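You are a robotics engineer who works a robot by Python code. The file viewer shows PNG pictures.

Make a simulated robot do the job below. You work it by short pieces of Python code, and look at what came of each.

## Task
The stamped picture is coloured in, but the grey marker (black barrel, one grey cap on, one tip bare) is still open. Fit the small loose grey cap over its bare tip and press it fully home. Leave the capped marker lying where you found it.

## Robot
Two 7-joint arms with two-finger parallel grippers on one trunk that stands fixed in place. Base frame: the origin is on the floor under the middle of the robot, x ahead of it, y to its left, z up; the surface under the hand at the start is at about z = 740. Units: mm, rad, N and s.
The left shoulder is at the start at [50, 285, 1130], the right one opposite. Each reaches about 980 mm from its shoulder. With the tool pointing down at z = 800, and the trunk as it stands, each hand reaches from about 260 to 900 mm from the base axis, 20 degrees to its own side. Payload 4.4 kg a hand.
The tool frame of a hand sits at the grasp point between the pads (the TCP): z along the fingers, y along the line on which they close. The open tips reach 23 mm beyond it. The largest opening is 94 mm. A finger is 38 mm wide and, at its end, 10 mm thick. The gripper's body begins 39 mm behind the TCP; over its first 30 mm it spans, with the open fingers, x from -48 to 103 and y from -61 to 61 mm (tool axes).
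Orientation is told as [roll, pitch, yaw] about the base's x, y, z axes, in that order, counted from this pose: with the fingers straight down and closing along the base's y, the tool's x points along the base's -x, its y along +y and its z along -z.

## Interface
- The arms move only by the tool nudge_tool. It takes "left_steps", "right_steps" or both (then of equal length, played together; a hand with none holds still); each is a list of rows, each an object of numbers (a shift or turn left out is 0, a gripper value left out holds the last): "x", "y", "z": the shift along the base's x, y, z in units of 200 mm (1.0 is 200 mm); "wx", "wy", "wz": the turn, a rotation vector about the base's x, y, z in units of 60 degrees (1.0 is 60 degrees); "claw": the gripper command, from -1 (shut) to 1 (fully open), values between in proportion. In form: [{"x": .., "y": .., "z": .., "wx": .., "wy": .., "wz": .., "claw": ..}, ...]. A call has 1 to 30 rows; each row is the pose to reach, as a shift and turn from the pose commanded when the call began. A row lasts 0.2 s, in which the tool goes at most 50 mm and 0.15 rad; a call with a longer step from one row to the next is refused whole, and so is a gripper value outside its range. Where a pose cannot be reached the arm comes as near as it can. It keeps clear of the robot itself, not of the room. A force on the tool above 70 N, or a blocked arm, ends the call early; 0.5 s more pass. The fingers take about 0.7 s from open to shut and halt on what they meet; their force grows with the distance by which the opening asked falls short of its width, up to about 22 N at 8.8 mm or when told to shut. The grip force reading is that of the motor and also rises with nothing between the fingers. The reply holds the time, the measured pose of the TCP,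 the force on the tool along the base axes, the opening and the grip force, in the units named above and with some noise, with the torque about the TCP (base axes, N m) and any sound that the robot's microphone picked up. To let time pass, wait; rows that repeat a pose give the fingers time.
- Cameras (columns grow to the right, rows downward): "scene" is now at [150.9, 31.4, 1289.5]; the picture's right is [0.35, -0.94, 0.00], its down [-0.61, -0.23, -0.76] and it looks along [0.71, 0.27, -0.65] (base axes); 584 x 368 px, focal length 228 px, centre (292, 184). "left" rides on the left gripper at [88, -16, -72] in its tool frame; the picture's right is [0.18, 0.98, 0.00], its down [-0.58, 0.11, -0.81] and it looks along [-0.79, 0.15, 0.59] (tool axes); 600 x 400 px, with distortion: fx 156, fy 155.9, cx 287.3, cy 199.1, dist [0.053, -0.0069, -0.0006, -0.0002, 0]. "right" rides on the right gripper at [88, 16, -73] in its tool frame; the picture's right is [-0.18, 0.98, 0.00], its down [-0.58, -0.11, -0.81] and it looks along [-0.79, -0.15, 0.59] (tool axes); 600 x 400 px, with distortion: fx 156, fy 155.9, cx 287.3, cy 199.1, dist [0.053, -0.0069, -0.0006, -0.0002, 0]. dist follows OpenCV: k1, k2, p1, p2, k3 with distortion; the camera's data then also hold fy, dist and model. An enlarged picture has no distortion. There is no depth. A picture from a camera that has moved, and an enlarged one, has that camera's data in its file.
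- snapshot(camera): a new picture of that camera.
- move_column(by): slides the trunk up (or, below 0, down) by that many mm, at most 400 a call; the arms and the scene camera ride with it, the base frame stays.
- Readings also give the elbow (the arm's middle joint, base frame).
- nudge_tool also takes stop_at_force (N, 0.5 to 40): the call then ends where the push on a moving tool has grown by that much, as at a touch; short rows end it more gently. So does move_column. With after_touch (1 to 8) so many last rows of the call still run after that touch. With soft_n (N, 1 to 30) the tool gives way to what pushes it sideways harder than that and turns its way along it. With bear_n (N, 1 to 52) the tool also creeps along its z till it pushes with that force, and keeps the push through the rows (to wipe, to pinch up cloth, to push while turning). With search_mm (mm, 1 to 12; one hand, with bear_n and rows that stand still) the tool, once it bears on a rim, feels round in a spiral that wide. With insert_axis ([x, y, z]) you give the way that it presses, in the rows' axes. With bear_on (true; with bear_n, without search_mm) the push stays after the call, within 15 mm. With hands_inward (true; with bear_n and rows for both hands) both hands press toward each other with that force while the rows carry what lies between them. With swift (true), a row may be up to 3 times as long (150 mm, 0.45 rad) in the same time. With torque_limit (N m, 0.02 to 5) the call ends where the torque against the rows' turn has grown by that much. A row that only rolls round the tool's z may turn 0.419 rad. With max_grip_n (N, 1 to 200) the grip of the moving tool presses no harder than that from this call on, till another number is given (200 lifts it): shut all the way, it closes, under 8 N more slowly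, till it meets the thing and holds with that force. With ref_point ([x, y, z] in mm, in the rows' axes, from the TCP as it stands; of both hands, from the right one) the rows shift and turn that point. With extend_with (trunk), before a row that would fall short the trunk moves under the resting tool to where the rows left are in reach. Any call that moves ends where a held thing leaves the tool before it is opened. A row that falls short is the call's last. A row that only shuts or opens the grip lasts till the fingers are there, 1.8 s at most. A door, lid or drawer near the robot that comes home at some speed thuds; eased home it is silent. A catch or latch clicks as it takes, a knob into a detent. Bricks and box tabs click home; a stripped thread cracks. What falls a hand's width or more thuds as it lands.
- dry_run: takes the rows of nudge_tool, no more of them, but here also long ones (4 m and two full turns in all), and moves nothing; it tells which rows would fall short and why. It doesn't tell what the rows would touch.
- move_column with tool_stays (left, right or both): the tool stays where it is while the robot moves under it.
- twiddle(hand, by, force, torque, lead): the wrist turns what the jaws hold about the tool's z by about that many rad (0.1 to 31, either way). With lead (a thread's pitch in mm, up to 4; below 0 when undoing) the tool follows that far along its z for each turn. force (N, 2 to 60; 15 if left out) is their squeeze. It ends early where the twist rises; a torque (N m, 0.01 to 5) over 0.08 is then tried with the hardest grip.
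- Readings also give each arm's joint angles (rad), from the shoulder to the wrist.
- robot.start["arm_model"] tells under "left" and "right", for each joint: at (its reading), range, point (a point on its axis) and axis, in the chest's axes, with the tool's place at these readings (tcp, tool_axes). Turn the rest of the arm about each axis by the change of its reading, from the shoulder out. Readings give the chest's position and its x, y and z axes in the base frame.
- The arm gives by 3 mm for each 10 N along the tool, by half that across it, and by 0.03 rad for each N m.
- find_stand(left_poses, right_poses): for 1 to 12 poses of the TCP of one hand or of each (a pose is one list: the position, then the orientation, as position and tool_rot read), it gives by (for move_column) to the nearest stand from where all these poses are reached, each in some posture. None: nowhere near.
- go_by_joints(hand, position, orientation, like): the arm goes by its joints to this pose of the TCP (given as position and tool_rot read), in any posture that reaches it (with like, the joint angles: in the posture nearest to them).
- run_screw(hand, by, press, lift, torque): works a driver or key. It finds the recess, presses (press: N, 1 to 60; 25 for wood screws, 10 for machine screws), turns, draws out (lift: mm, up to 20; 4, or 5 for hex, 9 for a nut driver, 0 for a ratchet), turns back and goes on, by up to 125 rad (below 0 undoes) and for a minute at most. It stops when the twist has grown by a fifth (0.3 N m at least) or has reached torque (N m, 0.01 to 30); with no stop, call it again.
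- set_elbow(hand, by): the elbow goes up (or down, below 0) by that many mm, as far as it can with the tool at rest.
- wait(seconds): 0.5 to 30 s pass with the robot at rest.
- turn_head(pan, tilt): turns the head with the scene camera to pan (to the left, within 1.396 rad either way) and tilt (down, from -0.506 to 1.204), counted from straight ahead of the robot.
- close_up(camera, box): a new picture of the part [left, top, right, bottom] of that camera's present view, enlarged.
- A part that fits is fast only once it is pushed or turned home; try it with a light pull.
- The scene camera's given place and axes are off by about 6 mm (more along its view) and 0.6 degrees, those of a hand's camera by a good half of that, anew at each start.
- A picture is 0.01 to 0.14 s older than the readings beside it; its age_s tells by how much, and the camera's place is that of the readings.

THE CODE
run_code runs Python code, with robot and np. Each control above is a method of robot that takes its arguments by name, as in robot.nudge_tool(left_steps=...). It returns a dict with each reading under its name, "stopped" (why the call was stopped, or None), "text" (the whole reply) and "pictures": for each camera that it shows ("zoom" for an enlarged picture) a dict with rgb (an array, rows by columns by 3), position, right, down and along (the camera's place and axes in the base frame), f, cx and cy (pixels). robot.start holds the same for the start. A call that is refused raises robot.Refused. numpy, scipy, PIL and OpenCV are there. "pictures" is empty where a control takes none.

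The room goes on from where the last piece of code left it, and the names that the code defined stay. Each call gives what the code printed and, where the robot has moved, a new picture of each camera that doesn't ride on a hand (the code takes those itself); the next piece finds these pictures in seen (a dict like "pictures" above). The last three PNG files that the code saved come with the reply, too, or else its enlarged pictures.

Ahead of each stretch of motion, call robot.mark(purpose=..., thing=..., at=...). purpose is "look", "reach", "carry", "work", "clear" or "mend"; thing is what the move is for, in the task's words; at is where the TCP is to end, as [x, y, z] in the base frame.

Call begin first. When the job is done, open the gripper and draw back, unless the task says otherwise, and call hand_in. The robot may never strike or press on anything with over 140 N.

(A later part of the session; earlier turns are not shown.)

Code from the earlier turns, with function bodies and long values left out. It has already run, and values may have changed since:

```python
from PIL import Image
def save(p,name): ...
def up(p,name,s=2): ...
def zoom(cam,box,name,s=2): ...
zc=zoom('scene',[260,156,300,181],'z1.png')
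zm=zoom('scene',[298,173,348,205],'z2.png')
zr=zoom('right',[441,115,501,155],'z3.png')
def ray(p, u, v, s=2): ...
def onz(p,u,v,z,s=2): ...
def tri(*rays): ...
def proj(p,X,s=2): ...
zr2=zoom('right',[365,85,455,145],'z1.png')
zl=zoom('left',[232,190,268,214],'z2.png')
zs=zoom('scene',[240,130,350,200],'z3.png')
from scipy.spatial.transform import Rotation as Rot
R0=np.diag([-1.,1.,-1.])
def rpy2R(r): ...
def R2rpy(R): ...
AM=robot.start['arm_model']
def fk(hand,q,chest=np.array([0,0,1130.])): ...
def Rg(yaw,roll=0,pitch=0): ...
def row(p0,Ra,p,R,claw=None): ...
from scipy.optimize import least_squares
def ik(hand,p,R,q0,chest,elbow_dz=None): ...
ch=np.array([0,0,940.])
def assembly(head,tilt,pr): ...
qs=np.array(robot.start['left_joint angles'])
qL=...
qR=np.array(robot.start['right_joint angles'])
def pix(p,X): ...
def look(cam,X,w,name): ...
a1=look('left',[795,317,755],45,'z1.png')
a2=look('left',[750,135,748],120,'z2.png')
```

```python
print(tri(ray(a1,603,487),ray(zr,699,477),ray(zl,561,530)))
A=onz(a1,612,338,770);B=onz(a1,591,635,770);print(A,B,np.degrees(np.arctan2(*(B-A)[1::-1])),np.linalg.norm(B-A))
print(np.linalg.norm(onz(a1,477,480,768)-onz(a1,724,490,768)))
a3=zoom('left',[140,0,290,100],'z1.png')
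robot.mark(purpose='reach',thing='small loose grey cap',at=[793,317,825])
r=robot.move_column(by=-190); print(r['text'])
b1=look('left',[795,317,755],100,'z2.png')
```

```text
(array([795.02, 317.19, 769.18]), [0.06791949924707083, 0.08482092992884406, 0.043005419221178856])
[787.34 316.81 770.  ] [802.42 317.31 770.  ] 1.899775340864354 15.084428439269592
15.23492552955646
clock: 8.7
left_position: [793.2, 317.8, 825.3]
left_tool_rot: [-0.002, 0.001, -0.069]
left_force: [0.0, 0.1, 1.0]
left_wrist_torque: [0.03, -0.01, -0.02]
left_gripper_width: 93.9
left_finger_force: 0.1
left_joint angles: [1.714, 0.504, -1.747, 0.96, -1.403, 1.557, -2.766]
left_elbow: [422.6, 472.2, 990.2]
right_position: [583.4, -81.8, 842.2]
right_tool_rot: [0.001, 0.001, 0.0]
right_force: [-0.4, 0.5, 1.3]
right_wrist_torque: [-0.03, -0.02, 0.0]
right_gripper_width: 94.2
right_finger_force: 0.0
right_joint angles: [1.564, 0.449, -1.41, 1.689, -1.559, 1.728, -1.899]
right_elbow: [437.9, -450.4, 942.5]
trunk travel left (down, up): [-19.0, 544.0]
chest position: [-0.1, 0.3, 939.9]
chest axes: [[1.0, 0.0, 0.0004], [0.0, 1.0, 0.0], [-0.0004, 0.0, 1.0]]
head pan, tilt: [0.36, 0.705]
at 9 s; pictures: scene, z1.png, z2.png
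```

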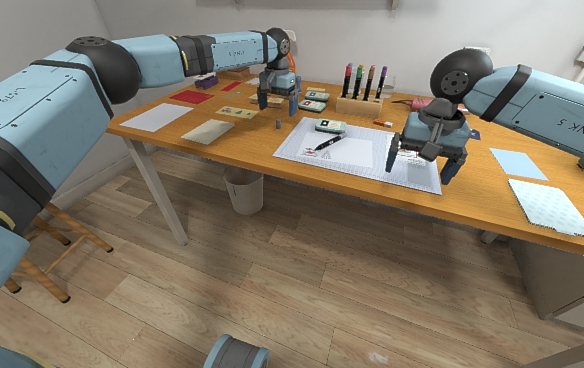

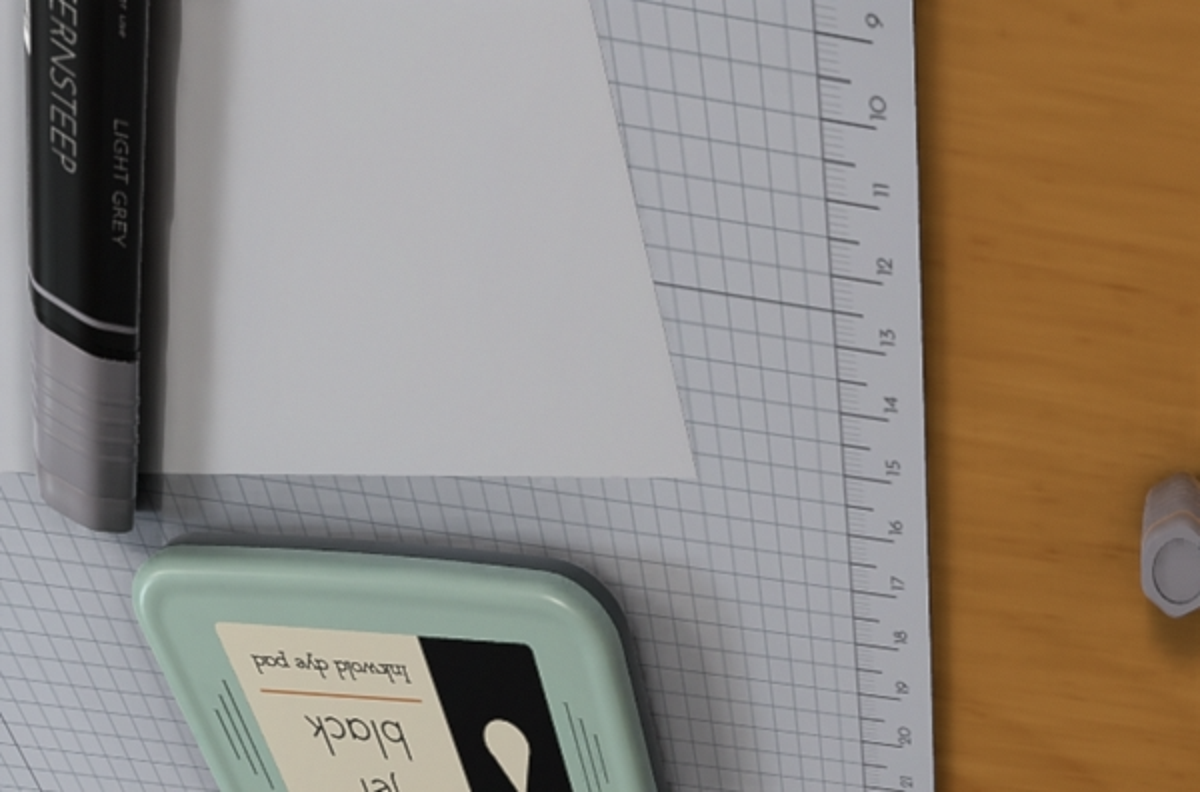

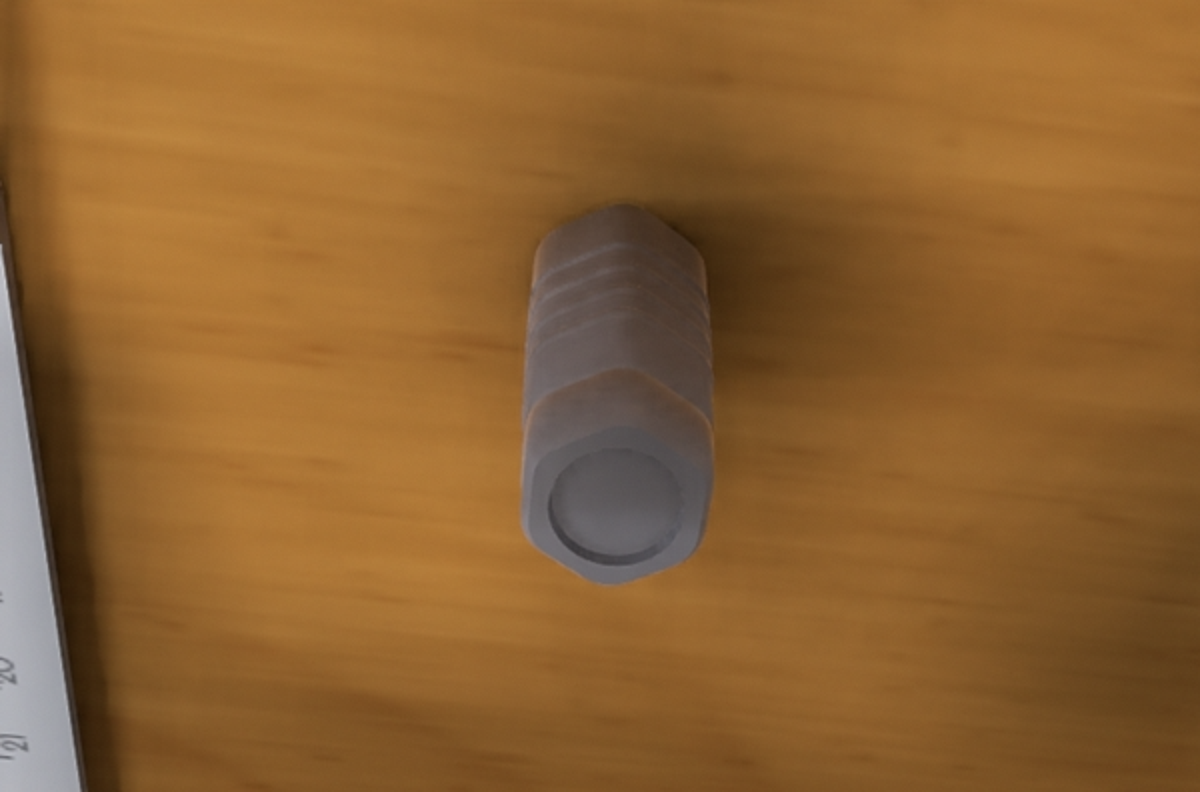

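```python
print(tri(ray(a1,603,487),ray(b1,615,506),ray(zl,561,530)))
A=onz(b1,623,425,769);B=onz(b1,610,584,769);print(A,B,np.degrees(np.arctan2(*(B-A)[1::-1])),np.linalg.norm(B-A))
print('base corner',tri(ray(a1,612,163),ray(b1,623,204),ray(zl,596,257)))
st=r
def pose(st,h): return np.array(st[h+'_position']),rpy2R(st[h+'_tool_rot'])
from PIL import ImageDraw
def overlay(z,name,pts,col='red',lines=()):
    im=Image.open(name).convert('RGB');d=ImageDraw.Draw(im)
    for X in pts:
        u,v=proj(z,X); d.line([u-6,v,u+6,v],fill=col); d.line([u,v-6,u,v+6],fill=col)
    for a,b in lines: d.line(list(proj(z,a))+list(proj(z,b)),fill=col)
    im.save(name)
fz={}
for h,box,n in (('left',[140,100,440,300],'z1.png'),('right',[140,100,440,300],'z2.png')):
    z=zoom(h,box,n); fz[h]=z; p,R=pose(st,h)
    overlay(z,n,[p+R@[x,y,zz] for x in(-19,19) for y in (-47,47) for zz in (23,)],lines=[(p+R@[19,y,23],p+R@[19,y,-30]) for y in(-47,47)]+[(p+R@[19,y,23],p+R@[-19,y,23]) for y in(-47,47)]+[(p+R@[-19,y,-20],p+R@[-19,y,23]) for y in(-47,47)])
st_f=st
```

```text
(array([795.04, 317.43, 769.41]), [0.29908432309302263, 0.5761382289808328, 0.29625713577967233])
[788.48 317.69 769.  ] [803.33 318.41 769.  ] 2.7789123625019663 14.866693978994459
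base corner (array([786.88, 316.97, 738.14]), [0.3008376032156577, 0.6500632372017677, 0.35527832820152855])
at 9 s; pictures: z1.png, z2.png
```

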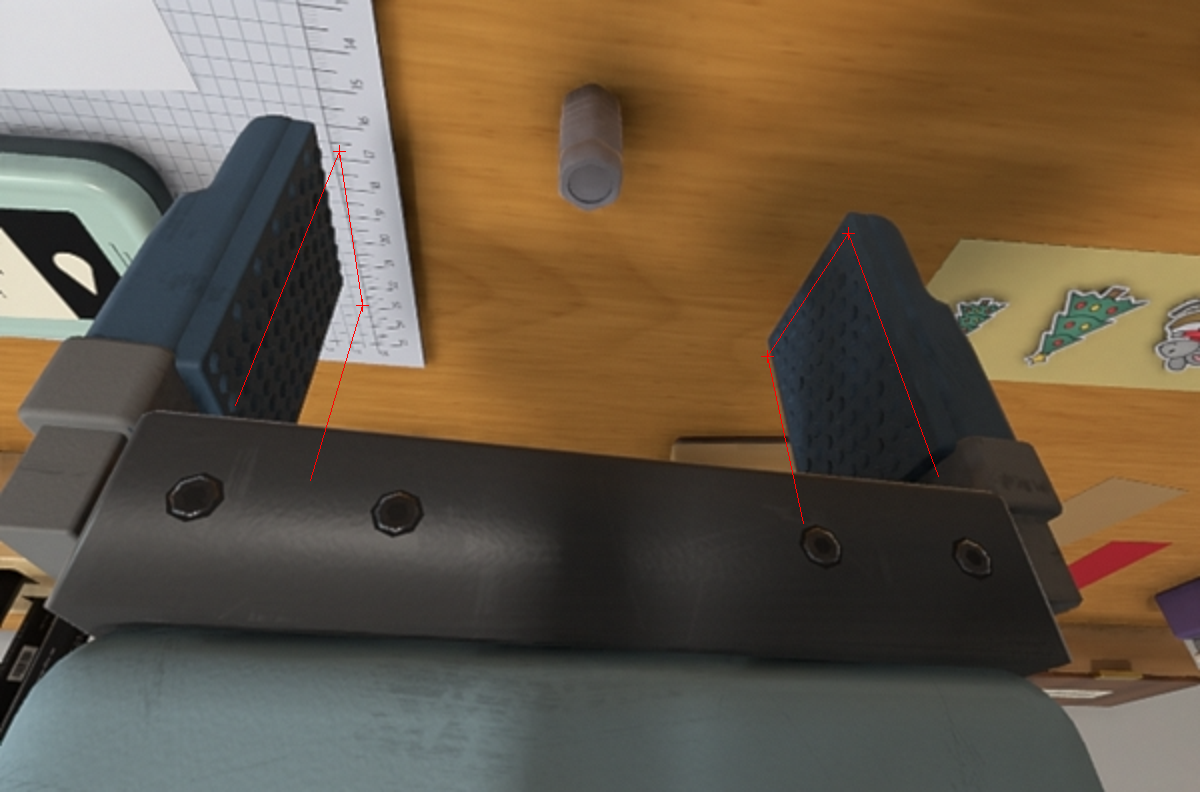

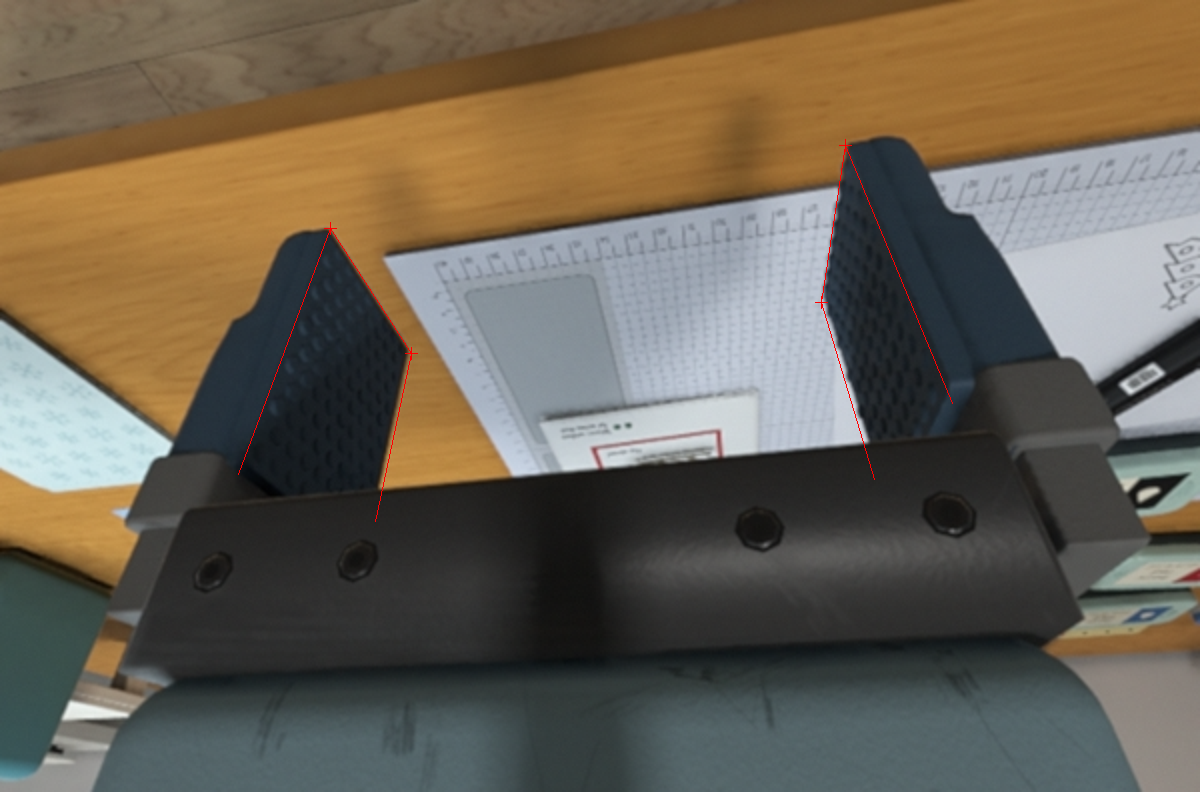

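```python
c1=look('scene',[770,220,750],80,'z1.png')
c2=look('right',[740,160,745],110,'z2.png')
c3=look('scene',[795,317,790],70,'z3.png')
```

```text
at 9 s; pictures: z1.png, z2.png, z3.png
```

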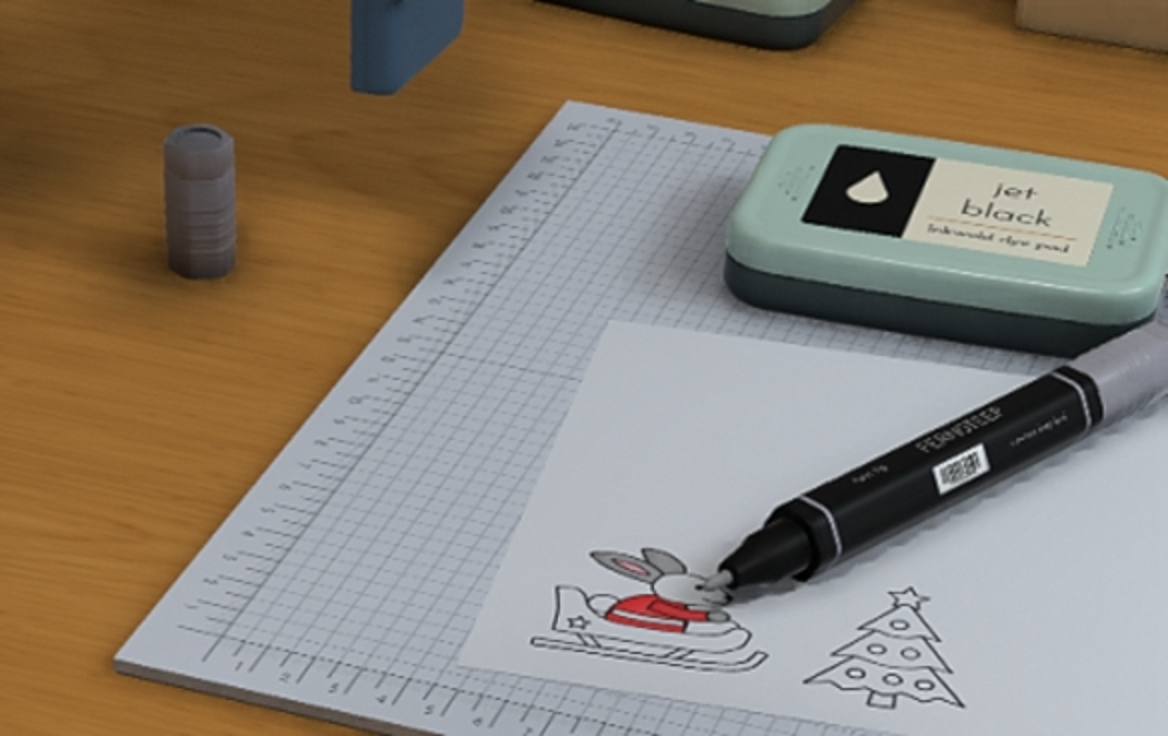

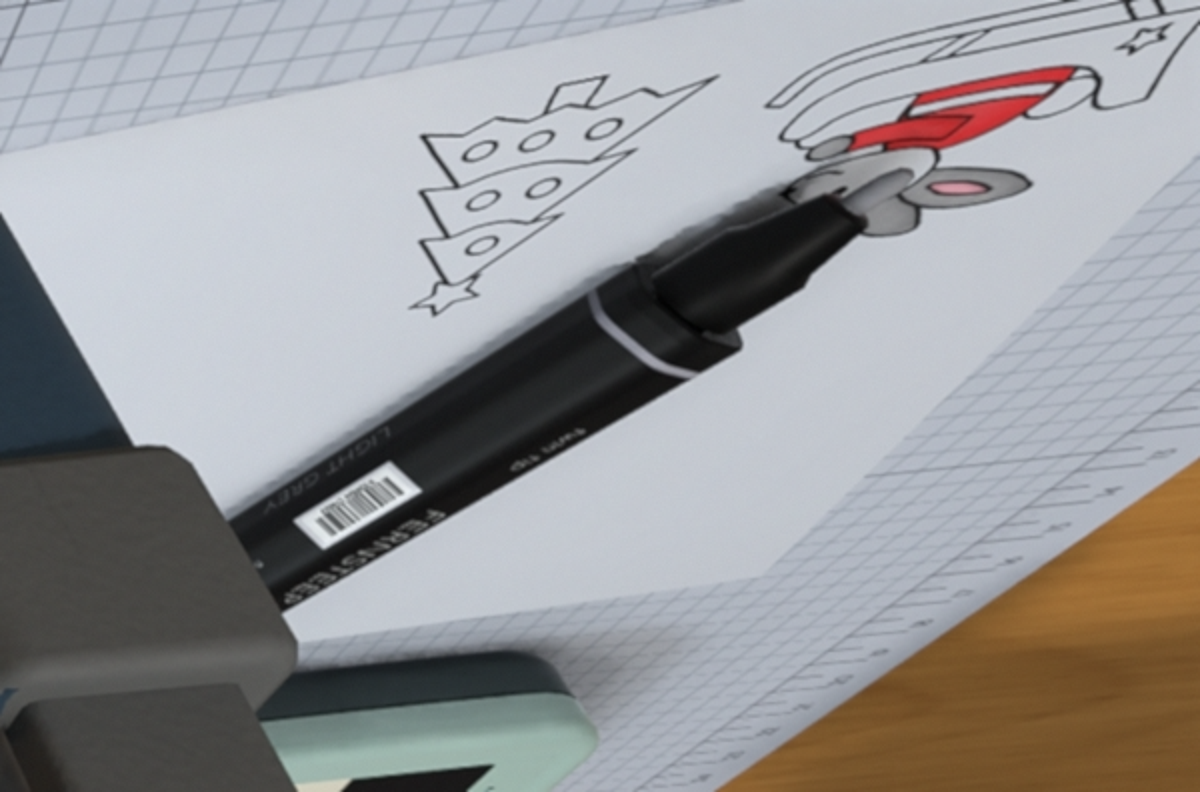

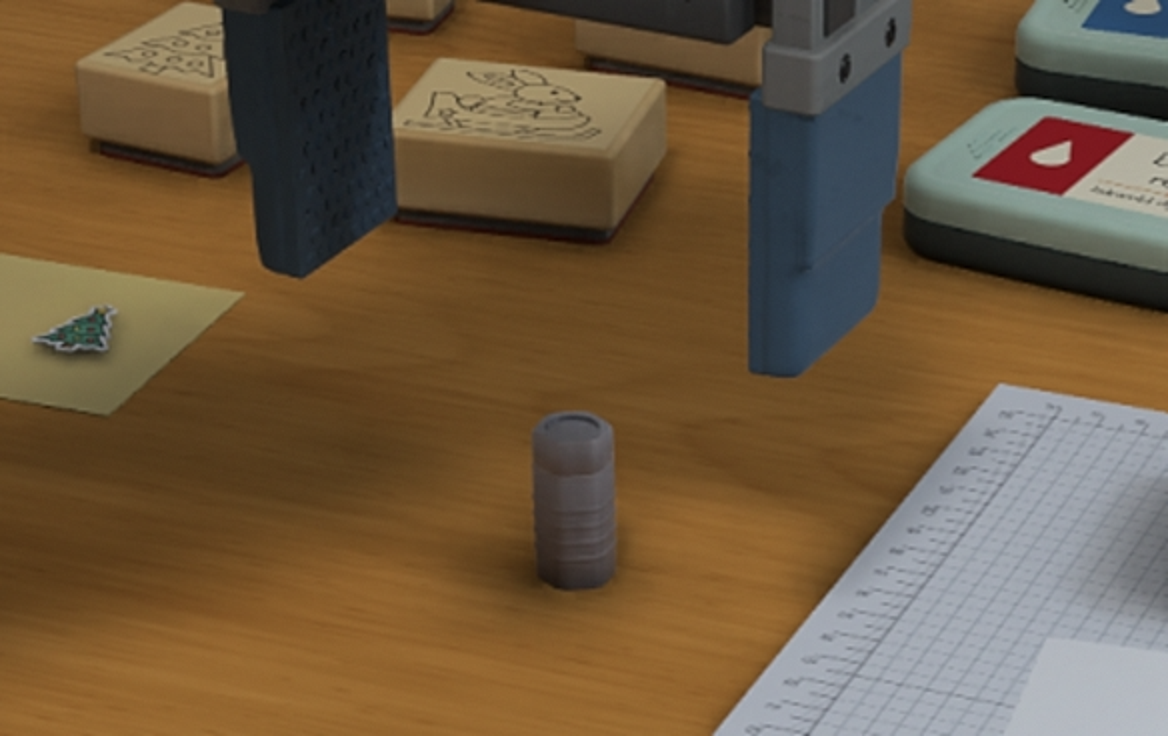

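```python
CAL={c:np.zeros(6) for c in ('left','right','scene')}
def fix(z,cam,cal=None):
    c=(cal or CAL)[cam]; M=np.c_[z['right'],z['down'],z['along']]; M2=M@Rot.from_rotvec(c[3:]).as_matrix()
    o={k:v for k,v in z.items() if k!='rgb'}; o['position']=np.array(z['position'])+M@c[:3]; o['right'],o['down'],o['along']=M2.T
    return o
L,Rr,S='left','right','scene'
W={'cap':[(zc,S,572,287),(zr,Rr,699,477),(zl,L,561,530),(a1,L,603,487),(b1,L,615,506),(c3,S,572,428)],
'capbase':[(a1,L,612,163),(b1,L,623,204),(zl,L,596,257)],
'tstar':[(zm,S,543,579),(zr2,Rr,359,380),(c1,S,908,598),(c2,Rr,445,296)],
'sstar':[(zm,S,97,624),(zr2,Rr,844,88),(c1,S,578,623),(c2,Rr,1144,39)],
'bar':[(zm,S,617,382),(zr2,Rr,317,605),(c1,S,961,469),(c2,Rr,357,505)],
'tip':[(zm,S,268,580),(zr2,Rr,679,208),(c1,S,702,587),(c2,Rr,912,172)],
'paper':[(a3,L,696,477),(fz[L],L,198,91),(zr2,Rr,722,740),(zm,S,145,91),(c1,S,610,320),(c2,Rr,762,576)],
'mat':[(fz[L],L,425,367),(zs,S,656,311),(c3,S,1001,384)],
'yel':[(fz[L],L,961,240),(zs,S,165,332),(c3,S,108,415)],
}
pL,RL=pose(st_f,L); pR,RR=pose(st_f,Rr)
K=[(fz[L],L,pL+RL@[19,-47,23],314,122),(fz[L],L,pL+RL@[-19,-47,23],343,283),(fz[L],L,pL+RL@[19,47,23],849,212),(fz[L],L,pL+RL@[-19,47,23],769,345),
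(fz[Rr],Rr,pR+RR@[19,-47,23],329,229),(fz[Rr],Rr,pR+RR@[-19,-47,23],409,353),(fz[Rr],Rr,pR+RR@[19,47,23],846,146),(fz[Rr],Rr,pR+RR@[-19,47,23],823,302),
(c3,S,pL+RL@[19,47,23],301,279),(c3,S,pL+RL@[-19,47,23],397,216),(c3,S,pL+RL@[19,-47,23],750,374)]
# symmetric features: init, left(-y,+y), right(-y,+y)
SY=[([25,45,-50],(194,497),(972,557),(212,571),(949,513)),([25,22,-50],(397,512),(821,545),(357,560),(759,528)),([25,55,-39],(148,410),(1000,491),(187,509),(995,433)),([25,55,-60],(47,604),(1069,661),(119,668),(1083,617))]
def ba():
    names=list(W)
    x0=np.r_[np.zeros(18),np.concatenate([tri(*[ray(z,u,v) for z,c,u,v in W[n]])[0] for n in names]),np.concatenate([s[0] for s in SY])]
    def dist(z,c,X,u,v,cal):
        o,d=ray(fix(z,c,cal),u,v); return np.cross(X-o,d),np.linalg.norm(X-o)
    def f(x):
        cal={L:x[:6],Rr:x[6:12],S:x[12:18]}; e=[]
        e+=list(x[:6]/[3,3,3,.005,.005,.005])+list(x[6:12]/[3,3,3,.005,.005,.005])+list(x[12:18]/[5,5,8,.01,.01,.01])
        for i,n in enumerate(names):
            for z,c,u,v in W[n]:
                r,D=dist(z,c,x[18+3*i:21+3*i],u,v,cal); e+=list(r/(0.25+D*0.0004))
        for z,c,X,u,v in K: e+=list(dist(z,c,X,u,v,cal)[0]/0.5)
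        b=18+3*len(names)
        for i,s in enumerate(SY):
            X=x[b+3*i:b+3*i+3]
            for (c,p,R,sg),uv in zip([(L,pL,RL,-1),(L,pL,RL,1),(Rr,pR,RR,-1),(Rr,pR,RR,1)],s[1:]):
                e+=list(dist(fz[c],c,p+R@(X*[1,sg,1]),*uv,cal)[0]/0.3)
        return np.array(e)
    s=least_squares(f,x0,x_scale='jac'); x=s.x
    CAL.update({L:x[:6],Rr:x[6:12],S:x[12:18]})
    for c in CAL: print(c,CAL[c][:3],np.degrees(CAL[c][3:]))
    P={n:x[18+3*i:21+3*i] for i,n in enumerate(names)}
    print(P,'rms',np.sqrt(np.mean(s.fun**2)),np.abs(s.fun).max()); return P
P=ba()
```

```text
left [1.49 2.36 4.71] [-0.2   0.05  0.11]
right [ 0.02 -1.01  0.11] [-0.58  0.16  0.14]
scene [ 6.43  1.29 -4.1 ] [-0.28  0.08 -0.95]
{'cap': array([800.12, 320.15, 770.22]), 'capbase': array([792.46, 319.8 , 738.42]), 'tstar': array([714.64, 126.51, 743.36]), 'sstar': array([680.92, 185.52, 742.99]), 'bar': array([748.87, 125.61, 755.11]), 'tip': array([690.69, 162.95, 751.17]), 'paper': array([804.1 , 220.32, 742.74]), 'mat': array([912.97, 267.05, 741.41]), 'yel': array([829.35, 444.63, 738.23])} rms 0.6231225013485914 2.979662500163613
at 9 s; pictures: none, as the robot has not moved
```

```python
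tip0=P['tip'].copy()
for z,c,u,v in [(zm,S,912,160),(zm,S,785,240),(zm,S,385,502),(zr2,Rr,543,363),(a2,L,542,50),(a2,L,541,350),(a2,L,542,560)]:
    X=onz(fix(z,c),u,v,751); d=X-tip0; print(X,np.linalg.norm(d),np.degrees(np.arctan2(d[1],d[0])))
cmd={'left':[np.array([793.2,317.5,825.3]),Rg(np.radians(-4))],'right':[np.array([583.7,-81.8,841.5]),R0.copy()]}
claw={'left':1.0,'right':1.0}
def cl(w): return w/47-1
from scipy.interpolate import CubicSpline
def plan(h,n,p=None,R=None,c=None,via=None,rot=(0,1),cspan=(0,1)):
    p0,Ra=cmd[h]; p=p0 if p is None else np.array(p,float); R=Ra if R is None else R
    w=Rot.from_matrix(R@Ra.T).as_rotvec(); rows=[]
    sm=lambda t:(lambda x:x*x*(3-2*x))(np.clip(t,0,1))
    for i in range(1,n+1):
        t=sm(i/n); cp=[p0]+[np.array(v,float) for v in (via or [])]+[p]
        while len(cp)>1: cp=[a+(b-a)*t for a,b in zip(cp,cp[1:])]
        tr=sm((i/n-rot[0])/(rot[1]-rot[0]))
        cc=None if c is None else claw[h]+(c-claw[h])*np.clip((i/n-cspan[0])/(cspan[1]-cspan[0]),0,1)
        rows.append(row(p0,Ra,cp[0],Rot.from_rotvec(w*tr).as_matrix()@Ra,cc))
    return dict(h=h,rows=rows,p=p,R=R,c=c)
def show(r):
    print('stopped:',r['stopped'])
    for l in r['text'].split('\n'):
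        if not any(k in l for k in ('elbow','chest axes','head pan','trunk travel')): print(l)
def go(*pl,dry=False,**kw):
    global st
    a={x['h']+'_steps':x['rows'] for x in pl}
    if dry: print(robot.dry_run(**a)['text']); return
    st=robot.nudge_tool(**a,**kw)
    for x in pl:
        cmd[x['h']]=[x['p'].copy(),x['R'].copy()]
        if x['c'] is not None: claw[x['h']]=x['c']
    show(st); return st
yaw=np.radians(-28); ax=np.array([np.cos(yaw),np.sin(yaw),0])
gR=tip0+ax*(25+36); print(gR)
RgR=Rg(yaw,np.radians(3))
pa=plan(Rr,12,gR-RgR[:,2]*(17+35),RgR,cl(36),via=[[720,100,841]])
pb=plan(L,12,[800.1,320.1,772.5],Rg(np.radians(2)),cl(34),via=[[800.1,320.1,810]],cspan=(0,.6))
go(pa,pb,dry=True)
```

```text
[823.6   95.74 751.  ] 148.9446634793997 -26.825308030006553
[796.17 110.18 751.  ] 117.9465436369437 -26.578600969048427
[713.89 151.74 751.  ] 25.77273741223487 -25.78802154638581
[712.15 151.23 751.  ] 24.453812712624295 -28.6320799819429
[756.37 130.8  751.  ] 73.12573430535697 -26.080116670082607
[787.59 114.65 751.  ] 108.27293406765715 -26.493536235279958
[813.72 101.39 751.  ] 137.57794597006475 -26.58255952970975
[744.55 134.31 751.17]
every row is in reach
at 9 s; pictures: scene
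```

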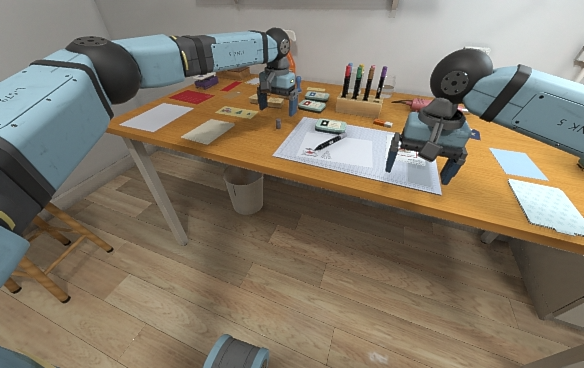

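```python
yaw=np.radians(-26.6); ax=np.array([np.cos(yaw),np.sin(yaw),0])
gR=tip0+ax*(25+37); RgR=Rg(yaw,np.radians(2.5))
pa=plan(Rr,12,gR-RgR[:,2]*(17+30),RgR,cl(34),via=[[720,100,841]])
pb=plan(L,12,[800.1,320.1,772.5],Rg(np.radians(2)),cl(34),via=[[800.1,320.1,810]],cspan=(0,.6))
robot.mark(purpose='reach',thing='small loose grey cap and grey marker',at=[800.1,320.1,772.5])
go(pa,pb); print(cmd[Rr][0],R2rpy(RgR))
d1=look(L,[800,320,755],130,'z1.png')
d2=look(Rr,gR,330,'z2.png')
d3=look(S,[770,230,765],100,'z3.png')
```

```text
stopped: None
clock: 11.6
left_position: [801.2, 319.0, 772.2]
left_tool_rot: [-0.002, 0.002, 0.031]
left_force: [0.6, -0.2, -0.4]
left_wrist_torque: [0.02, 0.0, -0.01]
left_gripper_width: 33.4
left_finger_force: 0.0
left_joint angles: [1.644, 0.49, -1.758, 0.927, -1.426, 1.489, -2.688]
right_position: [745.6, 131.4, 796.9]
right_tool_rot: [0.047, 0.006, -0.465]
right_force: [-0.1, -1.0, 0.3]
right_wrist_torque: [0.0, 0.0, -0.01]
right_gripper_width: 34.0
right_finger_force: 0.1
right_joint angles: [1.569, -0.3, -1.464, 0.483, -1.648, 1.578, -1.895]
left joints allow a turn about the tool's z of: [0.175, -5.76]
right joints allow a turn about the tool's z of: [4.887, -1.047]
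chest position: [0.2, 0.3, 939.9]
[745.21 133.36 798.12] [ 0.04  0.   -0.46]
at 12 s; pictures: scene, z1.png, z2.png, z3.png
```

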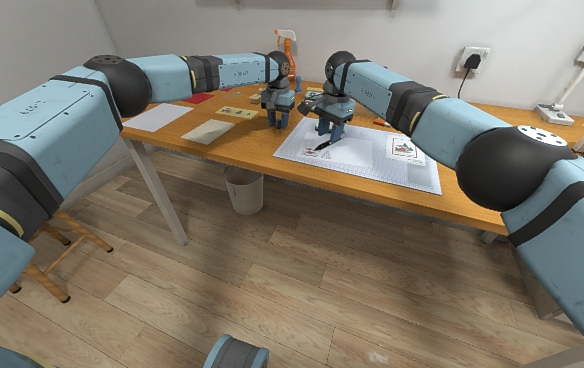

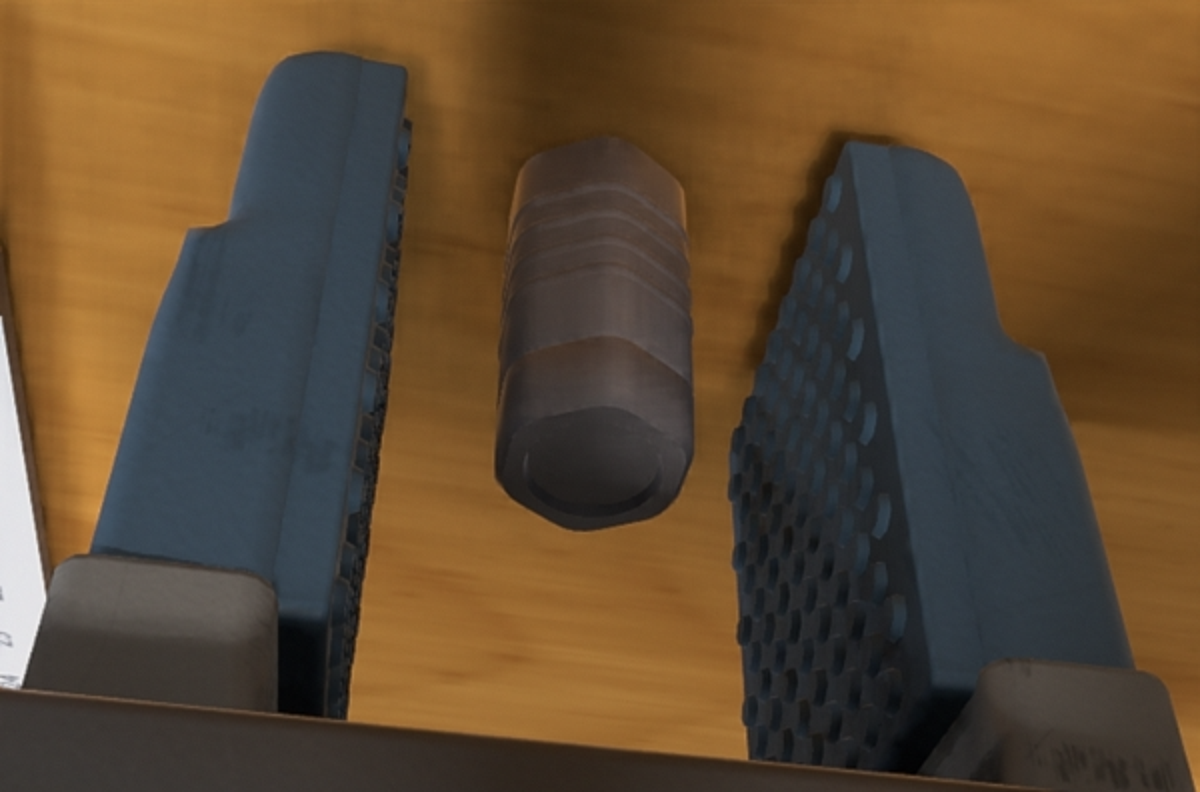

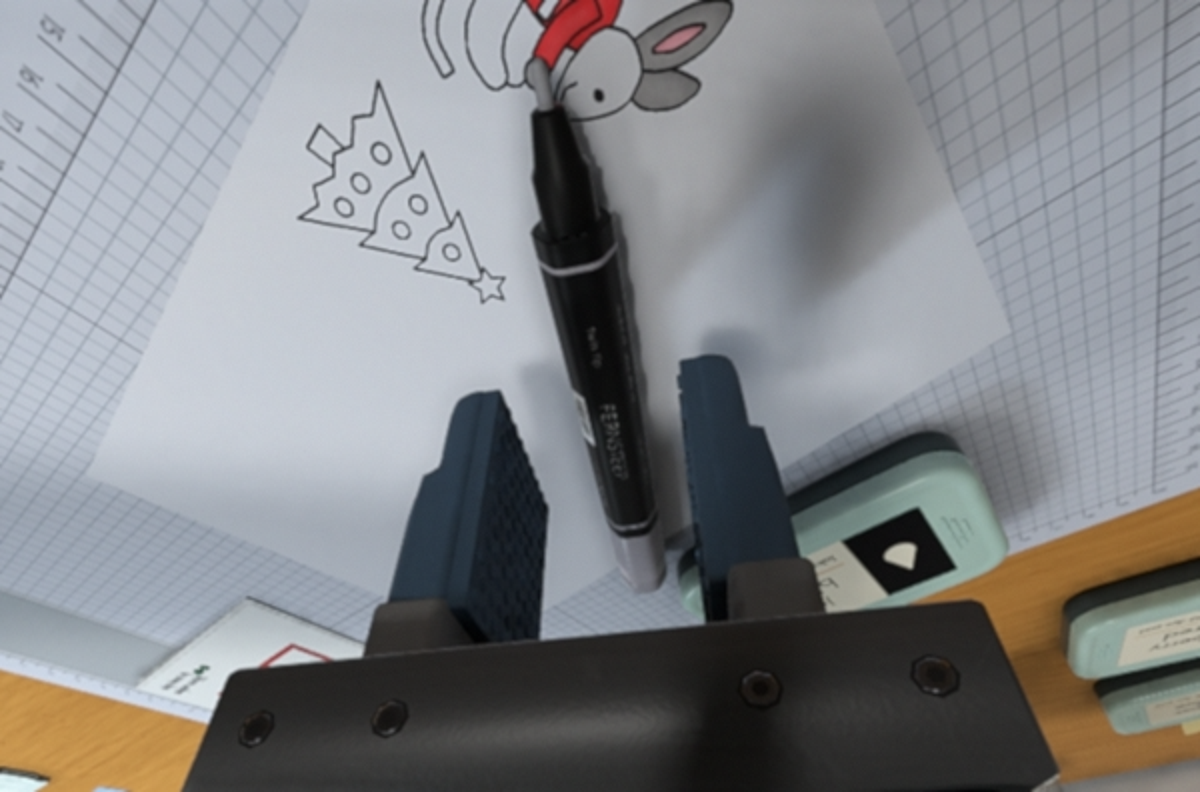

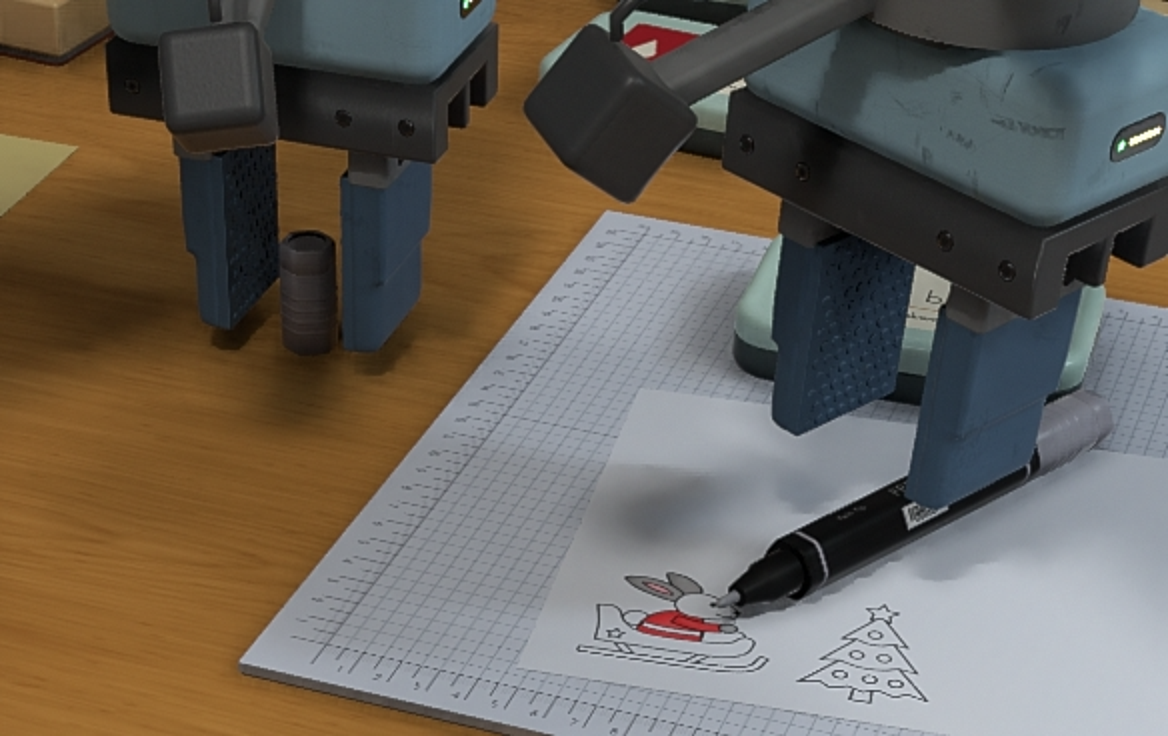

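```python
W['tstar']+=[(d2,Rr,488,286),(d3,S,882,614)]; W['tip']+=[(d2,Rr,536,59)]; W['paper']+=[(d2,Rr,1011,333)]; W['cap']+=[(d1,L,593,470)]; W['capbase']+=[(d1,L,610,137)]
p1,R1=pose(st,L); p2,R2=pose(st,Rr)
K+=[(d1,L,p1+R1@[19,-17.2,23],406,67),(d1,L,p1+R1@[19,17.2,23],847,141),(d3,S,p1+R1@[19,17.2,23],230,330),(d3,S,p1+R1@[19,-17.2,23],343,351),
(d2,Rr,p2+R2@[19,-17.5,23],499,390),(d2,Rr,p2+R2@[19,17.5,23],680,361),(d3,S,p2+R2@[19,17.5,23],798,436)]
P=ba()
print('cap in left tool',R1.T@(P['cap']-p1))
for u,v in [(536,59),(546,112),(562,178),(592,340),(632,515),(644,570)]:
    X=onz(fix(d2,Rr),u,v,P['tip'][2]); print(X,R2.T@(X-p2))
```

```text
left [1.39 3.3  5.12] [-0.04  0.08  0.1 ]
right [-0.41 -0.2   0.67] [-0.56  0.22  0.03]
scene [ 6.7   1.19 -4.38] [-0.28  0.07 -0.91]
{'cap': array([800.53, 320.33, 769.4 ]), 'capbase': array([792.96, 320.02, 736.85]), 'tstar': array([715.54, 126.76, 742.52]), 'sstar': array([681.28, 185.35, 742.82]), 'bar': array([749.23, 125.39, 755.04]), 'tip': array([691.56, 163.23, 750.51]), 'paper': array([804.4 , 220.18, 742.56]), 'mat': array([913.71, 267.07, 741.16]), 'yel': array([829.67, 444.61, 738.43])} rms 0.9494207667804475 4.269804234813485
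cap in left tool [0.62 1.35 2.8 ]
[691.58 163.4  750.51] [62.36  2.18 46.92]
[697.74 160.06 750.51] [55.36  1.96 46.87]
[706.93 155.8  750.51] [45.23  2.27 46.82]
[736.16 139.96 750.51] [12.    1.24 46.57]
[791.87 112.46 750.51] [-50.13   1.65  46.22]
[818.96  98.86 750.51] [-80.44   1.65  46.04]
at 12 s; pictures: none, as the robot has not moved
```

```python
tR=cmd[Rr][0]+R2@[0,1.6,29.2]
robot.mark(purpose='reach',thing='grey marker',at=[float(x) for x in tR])
go(plan(Rr,5,tR),plan(L,5,cmd[L][0]+[-0.3,1.1,0]),stop_at_force=5)
p1,R1=pose(st,L); p2,R2=pose(st,Rr)
print(R1.T@(P['cap']-p1),R2.T@(np.array([746.5,135.3,750.5])-p2))
if st['stopped'] is None and abs((R2.T@(np.array([746.5,135.3,750.5])-p2))[2]-17.4)<1.5:
    go(plan(Rr,4,c=-1),plan(L,4,c=-1))
    grabR=[cmd[Rr][0].copy(),cmd[Rr][1].copy()]; grab_meas=pose(st,Rr); grabL_meas=pose(st,L)
e1=look(L,[800,320,755],130,'z1.png')
e2=look(Rr,gR-ax*30,330,'z2.png')
e3=look(S,[770,230,765],100,'z3.png')
```

```text
stopped: stopped in row 5 (right hand): the force on the tool changed by as much as was asked; the commanded pose now lies on the row's line, as far along as the tool got
clock: 13.7
left_position: [800.0, 319.5, 772.0]
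left_tool_rot: [-0.002, 0.002, 0.031]
left_force: [0.5, -0.7, -0.2]
left_wrist_torque: [0.0, -0.01, 0.0]
left_gripper_width: 33.4
left_finger_force: 0.1
left_joint angles: [1.644, 0.494, -1.758, 0.929, -1.426, 1.489, -2.686]
right_position: [747.5, 136.3, 768.9]
right_tool_rot: [0.047, 0.004, -0.465]
right_force: [-0.2, -0.4, 0.9]
right_wrist_torque: [0.01, 0.0, -0.02]
right_gripper_width: 34.0
right_finger_force: 0.1
right_joint angles: [1.534, -0.316, -1.48, 0.459, -1.658, 1.543, -1.906]
left joints allow a turn about the tool's z of: [0.175, -5.76]
right joints allow a turn about the tool's z of: [4.887, -1.047]
chest position: [0.1, 0.3, 939.9]
stopped in row 5 (right hand): the force on the tool changed by as much as was asked; the commanded pose now lies on the row's line, as far along as the tool got
[-0.56  0.82  2.6 ] [ 0.37 -2.21 18.32]
at 14 s; pictures: scene, z1.png, z2.png, z3.png
```

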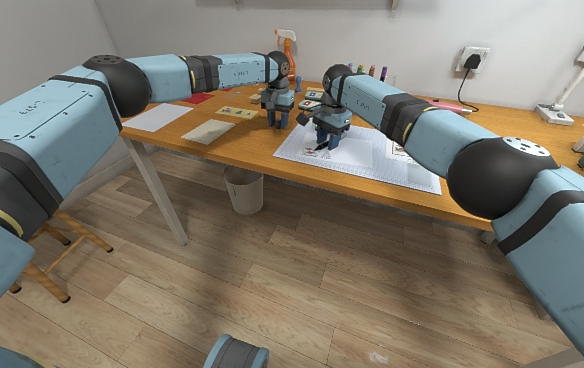

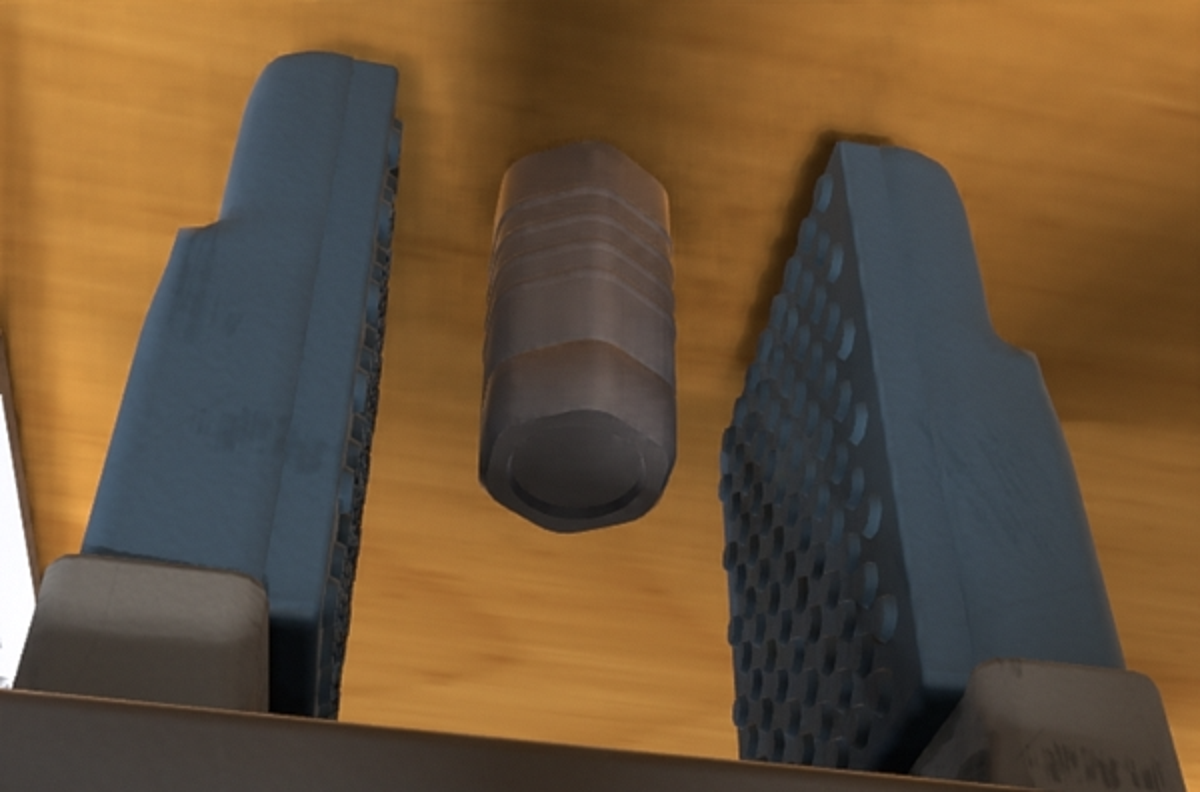

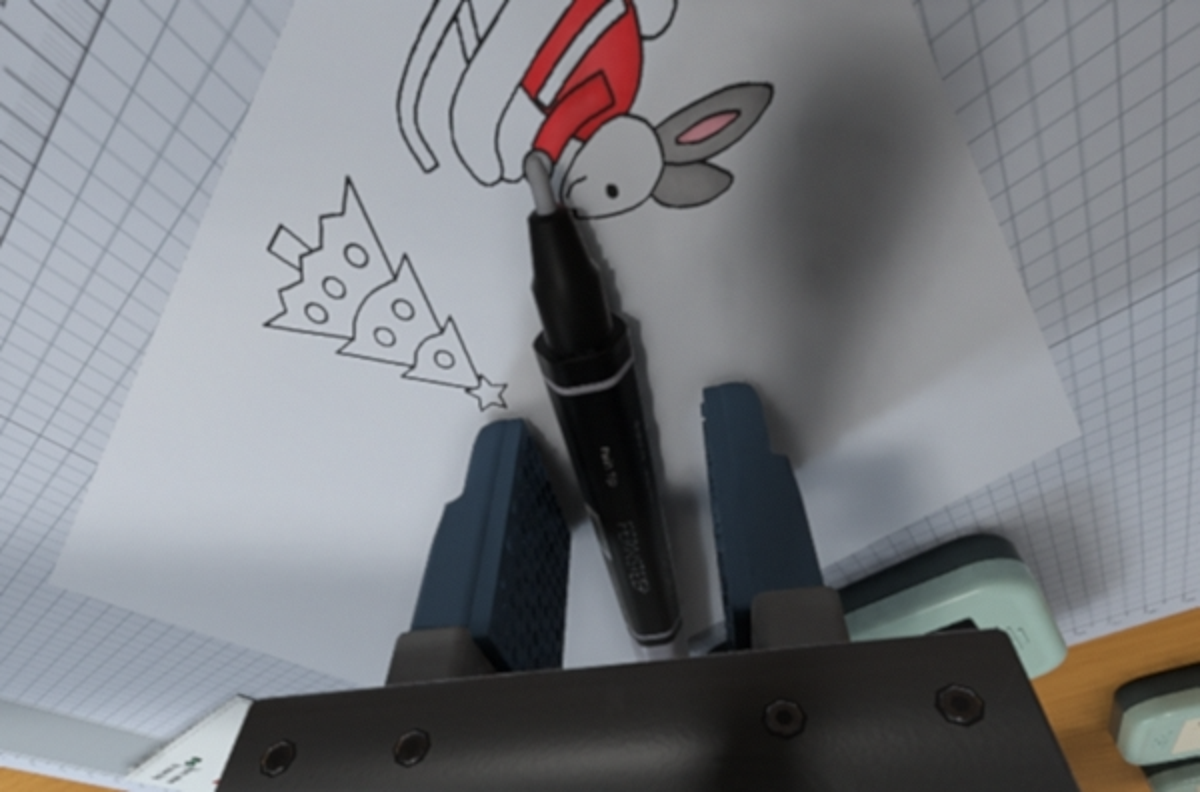

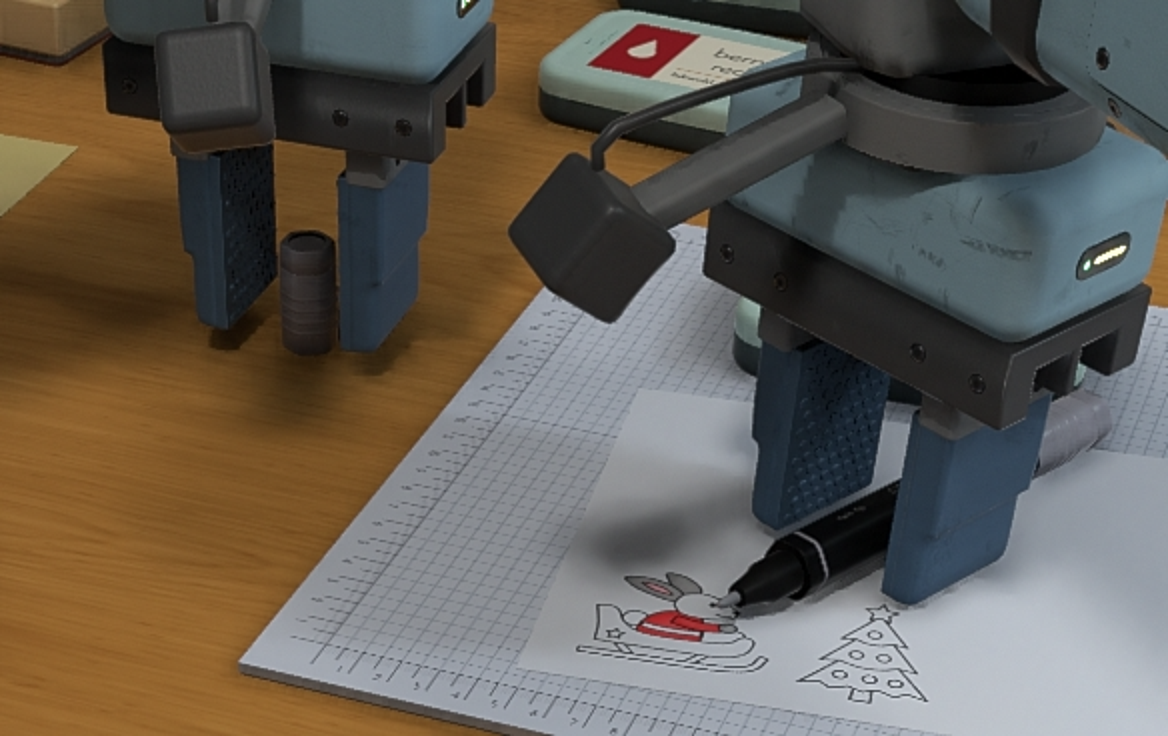

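```python
cmd[Rr][0]=p2.copy(); cmd[L][0]=np.array([799.8,321.2,772.5])
for u,v in [(538,162),(546,213),(570,285),(655,625)]:
    X=onz(fix(e2,Rr),u,v,751); print(X,R2.T@(X-p2))
tR=p2+R2@[0,-1.5,0]+[0,0,0.3]
robot.mark(purpose='reach',thing='grey marker and small loose grey cap',at=[float(x) for x in tR])
go(plan(Rr,5,tR,c=-1),plan(L,5,c=-1))
grabR=[cmd[Rr][0].copy(),cmd[Rr][1].copy()]; grab_meas=pose(st,Rr); grabL_meas=pose(st,L)
e1=look(L,[800,320,755],130,'z1.png')
e2b=look(Rr,gR-ax*30,330,'z2.png')
e3=look(S,[770,230,765],100,'z3.png')
```

```text
[690.13 162.86 751.  ] [63.11 -2.84 18.04]
[695.09 159.58 751.  ] [57.21 -3.55 17.98]
[704.45 155.68 751.  ] [47.1  -2.83 17.98]
[790.51 111.45 751.  ] [-49.66  -3.75  17.54]
stopped: None
clock: 15.2
left_position: [800.0, 319.5, 772.1]
left_tool_rot: [-0.002, 0.002, 0.031]
left_force: [0.8, -0.3, -0.5]
left_wrist_torque: [0.02, 0.0, -0.01]
left_gripper_width: 14.7
left_finger_force: 19.6
left_joint angles: [1.644, 0.492, -1.758, 0.929, -1.426, 1.489, -2.686]
right_position: [744.5, 134.7, 769.7]
right_tool_rot: [0.047, 0.004, -0.465]
right_force: [0.5, 0.1, 0.8]
right_wrist_torque: [0.01, -0.03, 0.0]
right_gripper_width: 16.3
right_finger_force: 21.3
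right_joint angles: [1.534, -0.305, -1.48, 0.475, -1.658, 1.546, -1.899]
left joints allow a turn about the tool's z of: [0.175, -5.76]
right joints allow a turn about the tool's z of: [4.887, -1.047]
chest position: [0.1, 0.3, 939.9]
at 15 s; pictures: scene, z1.png, z2.png, z3.png
```

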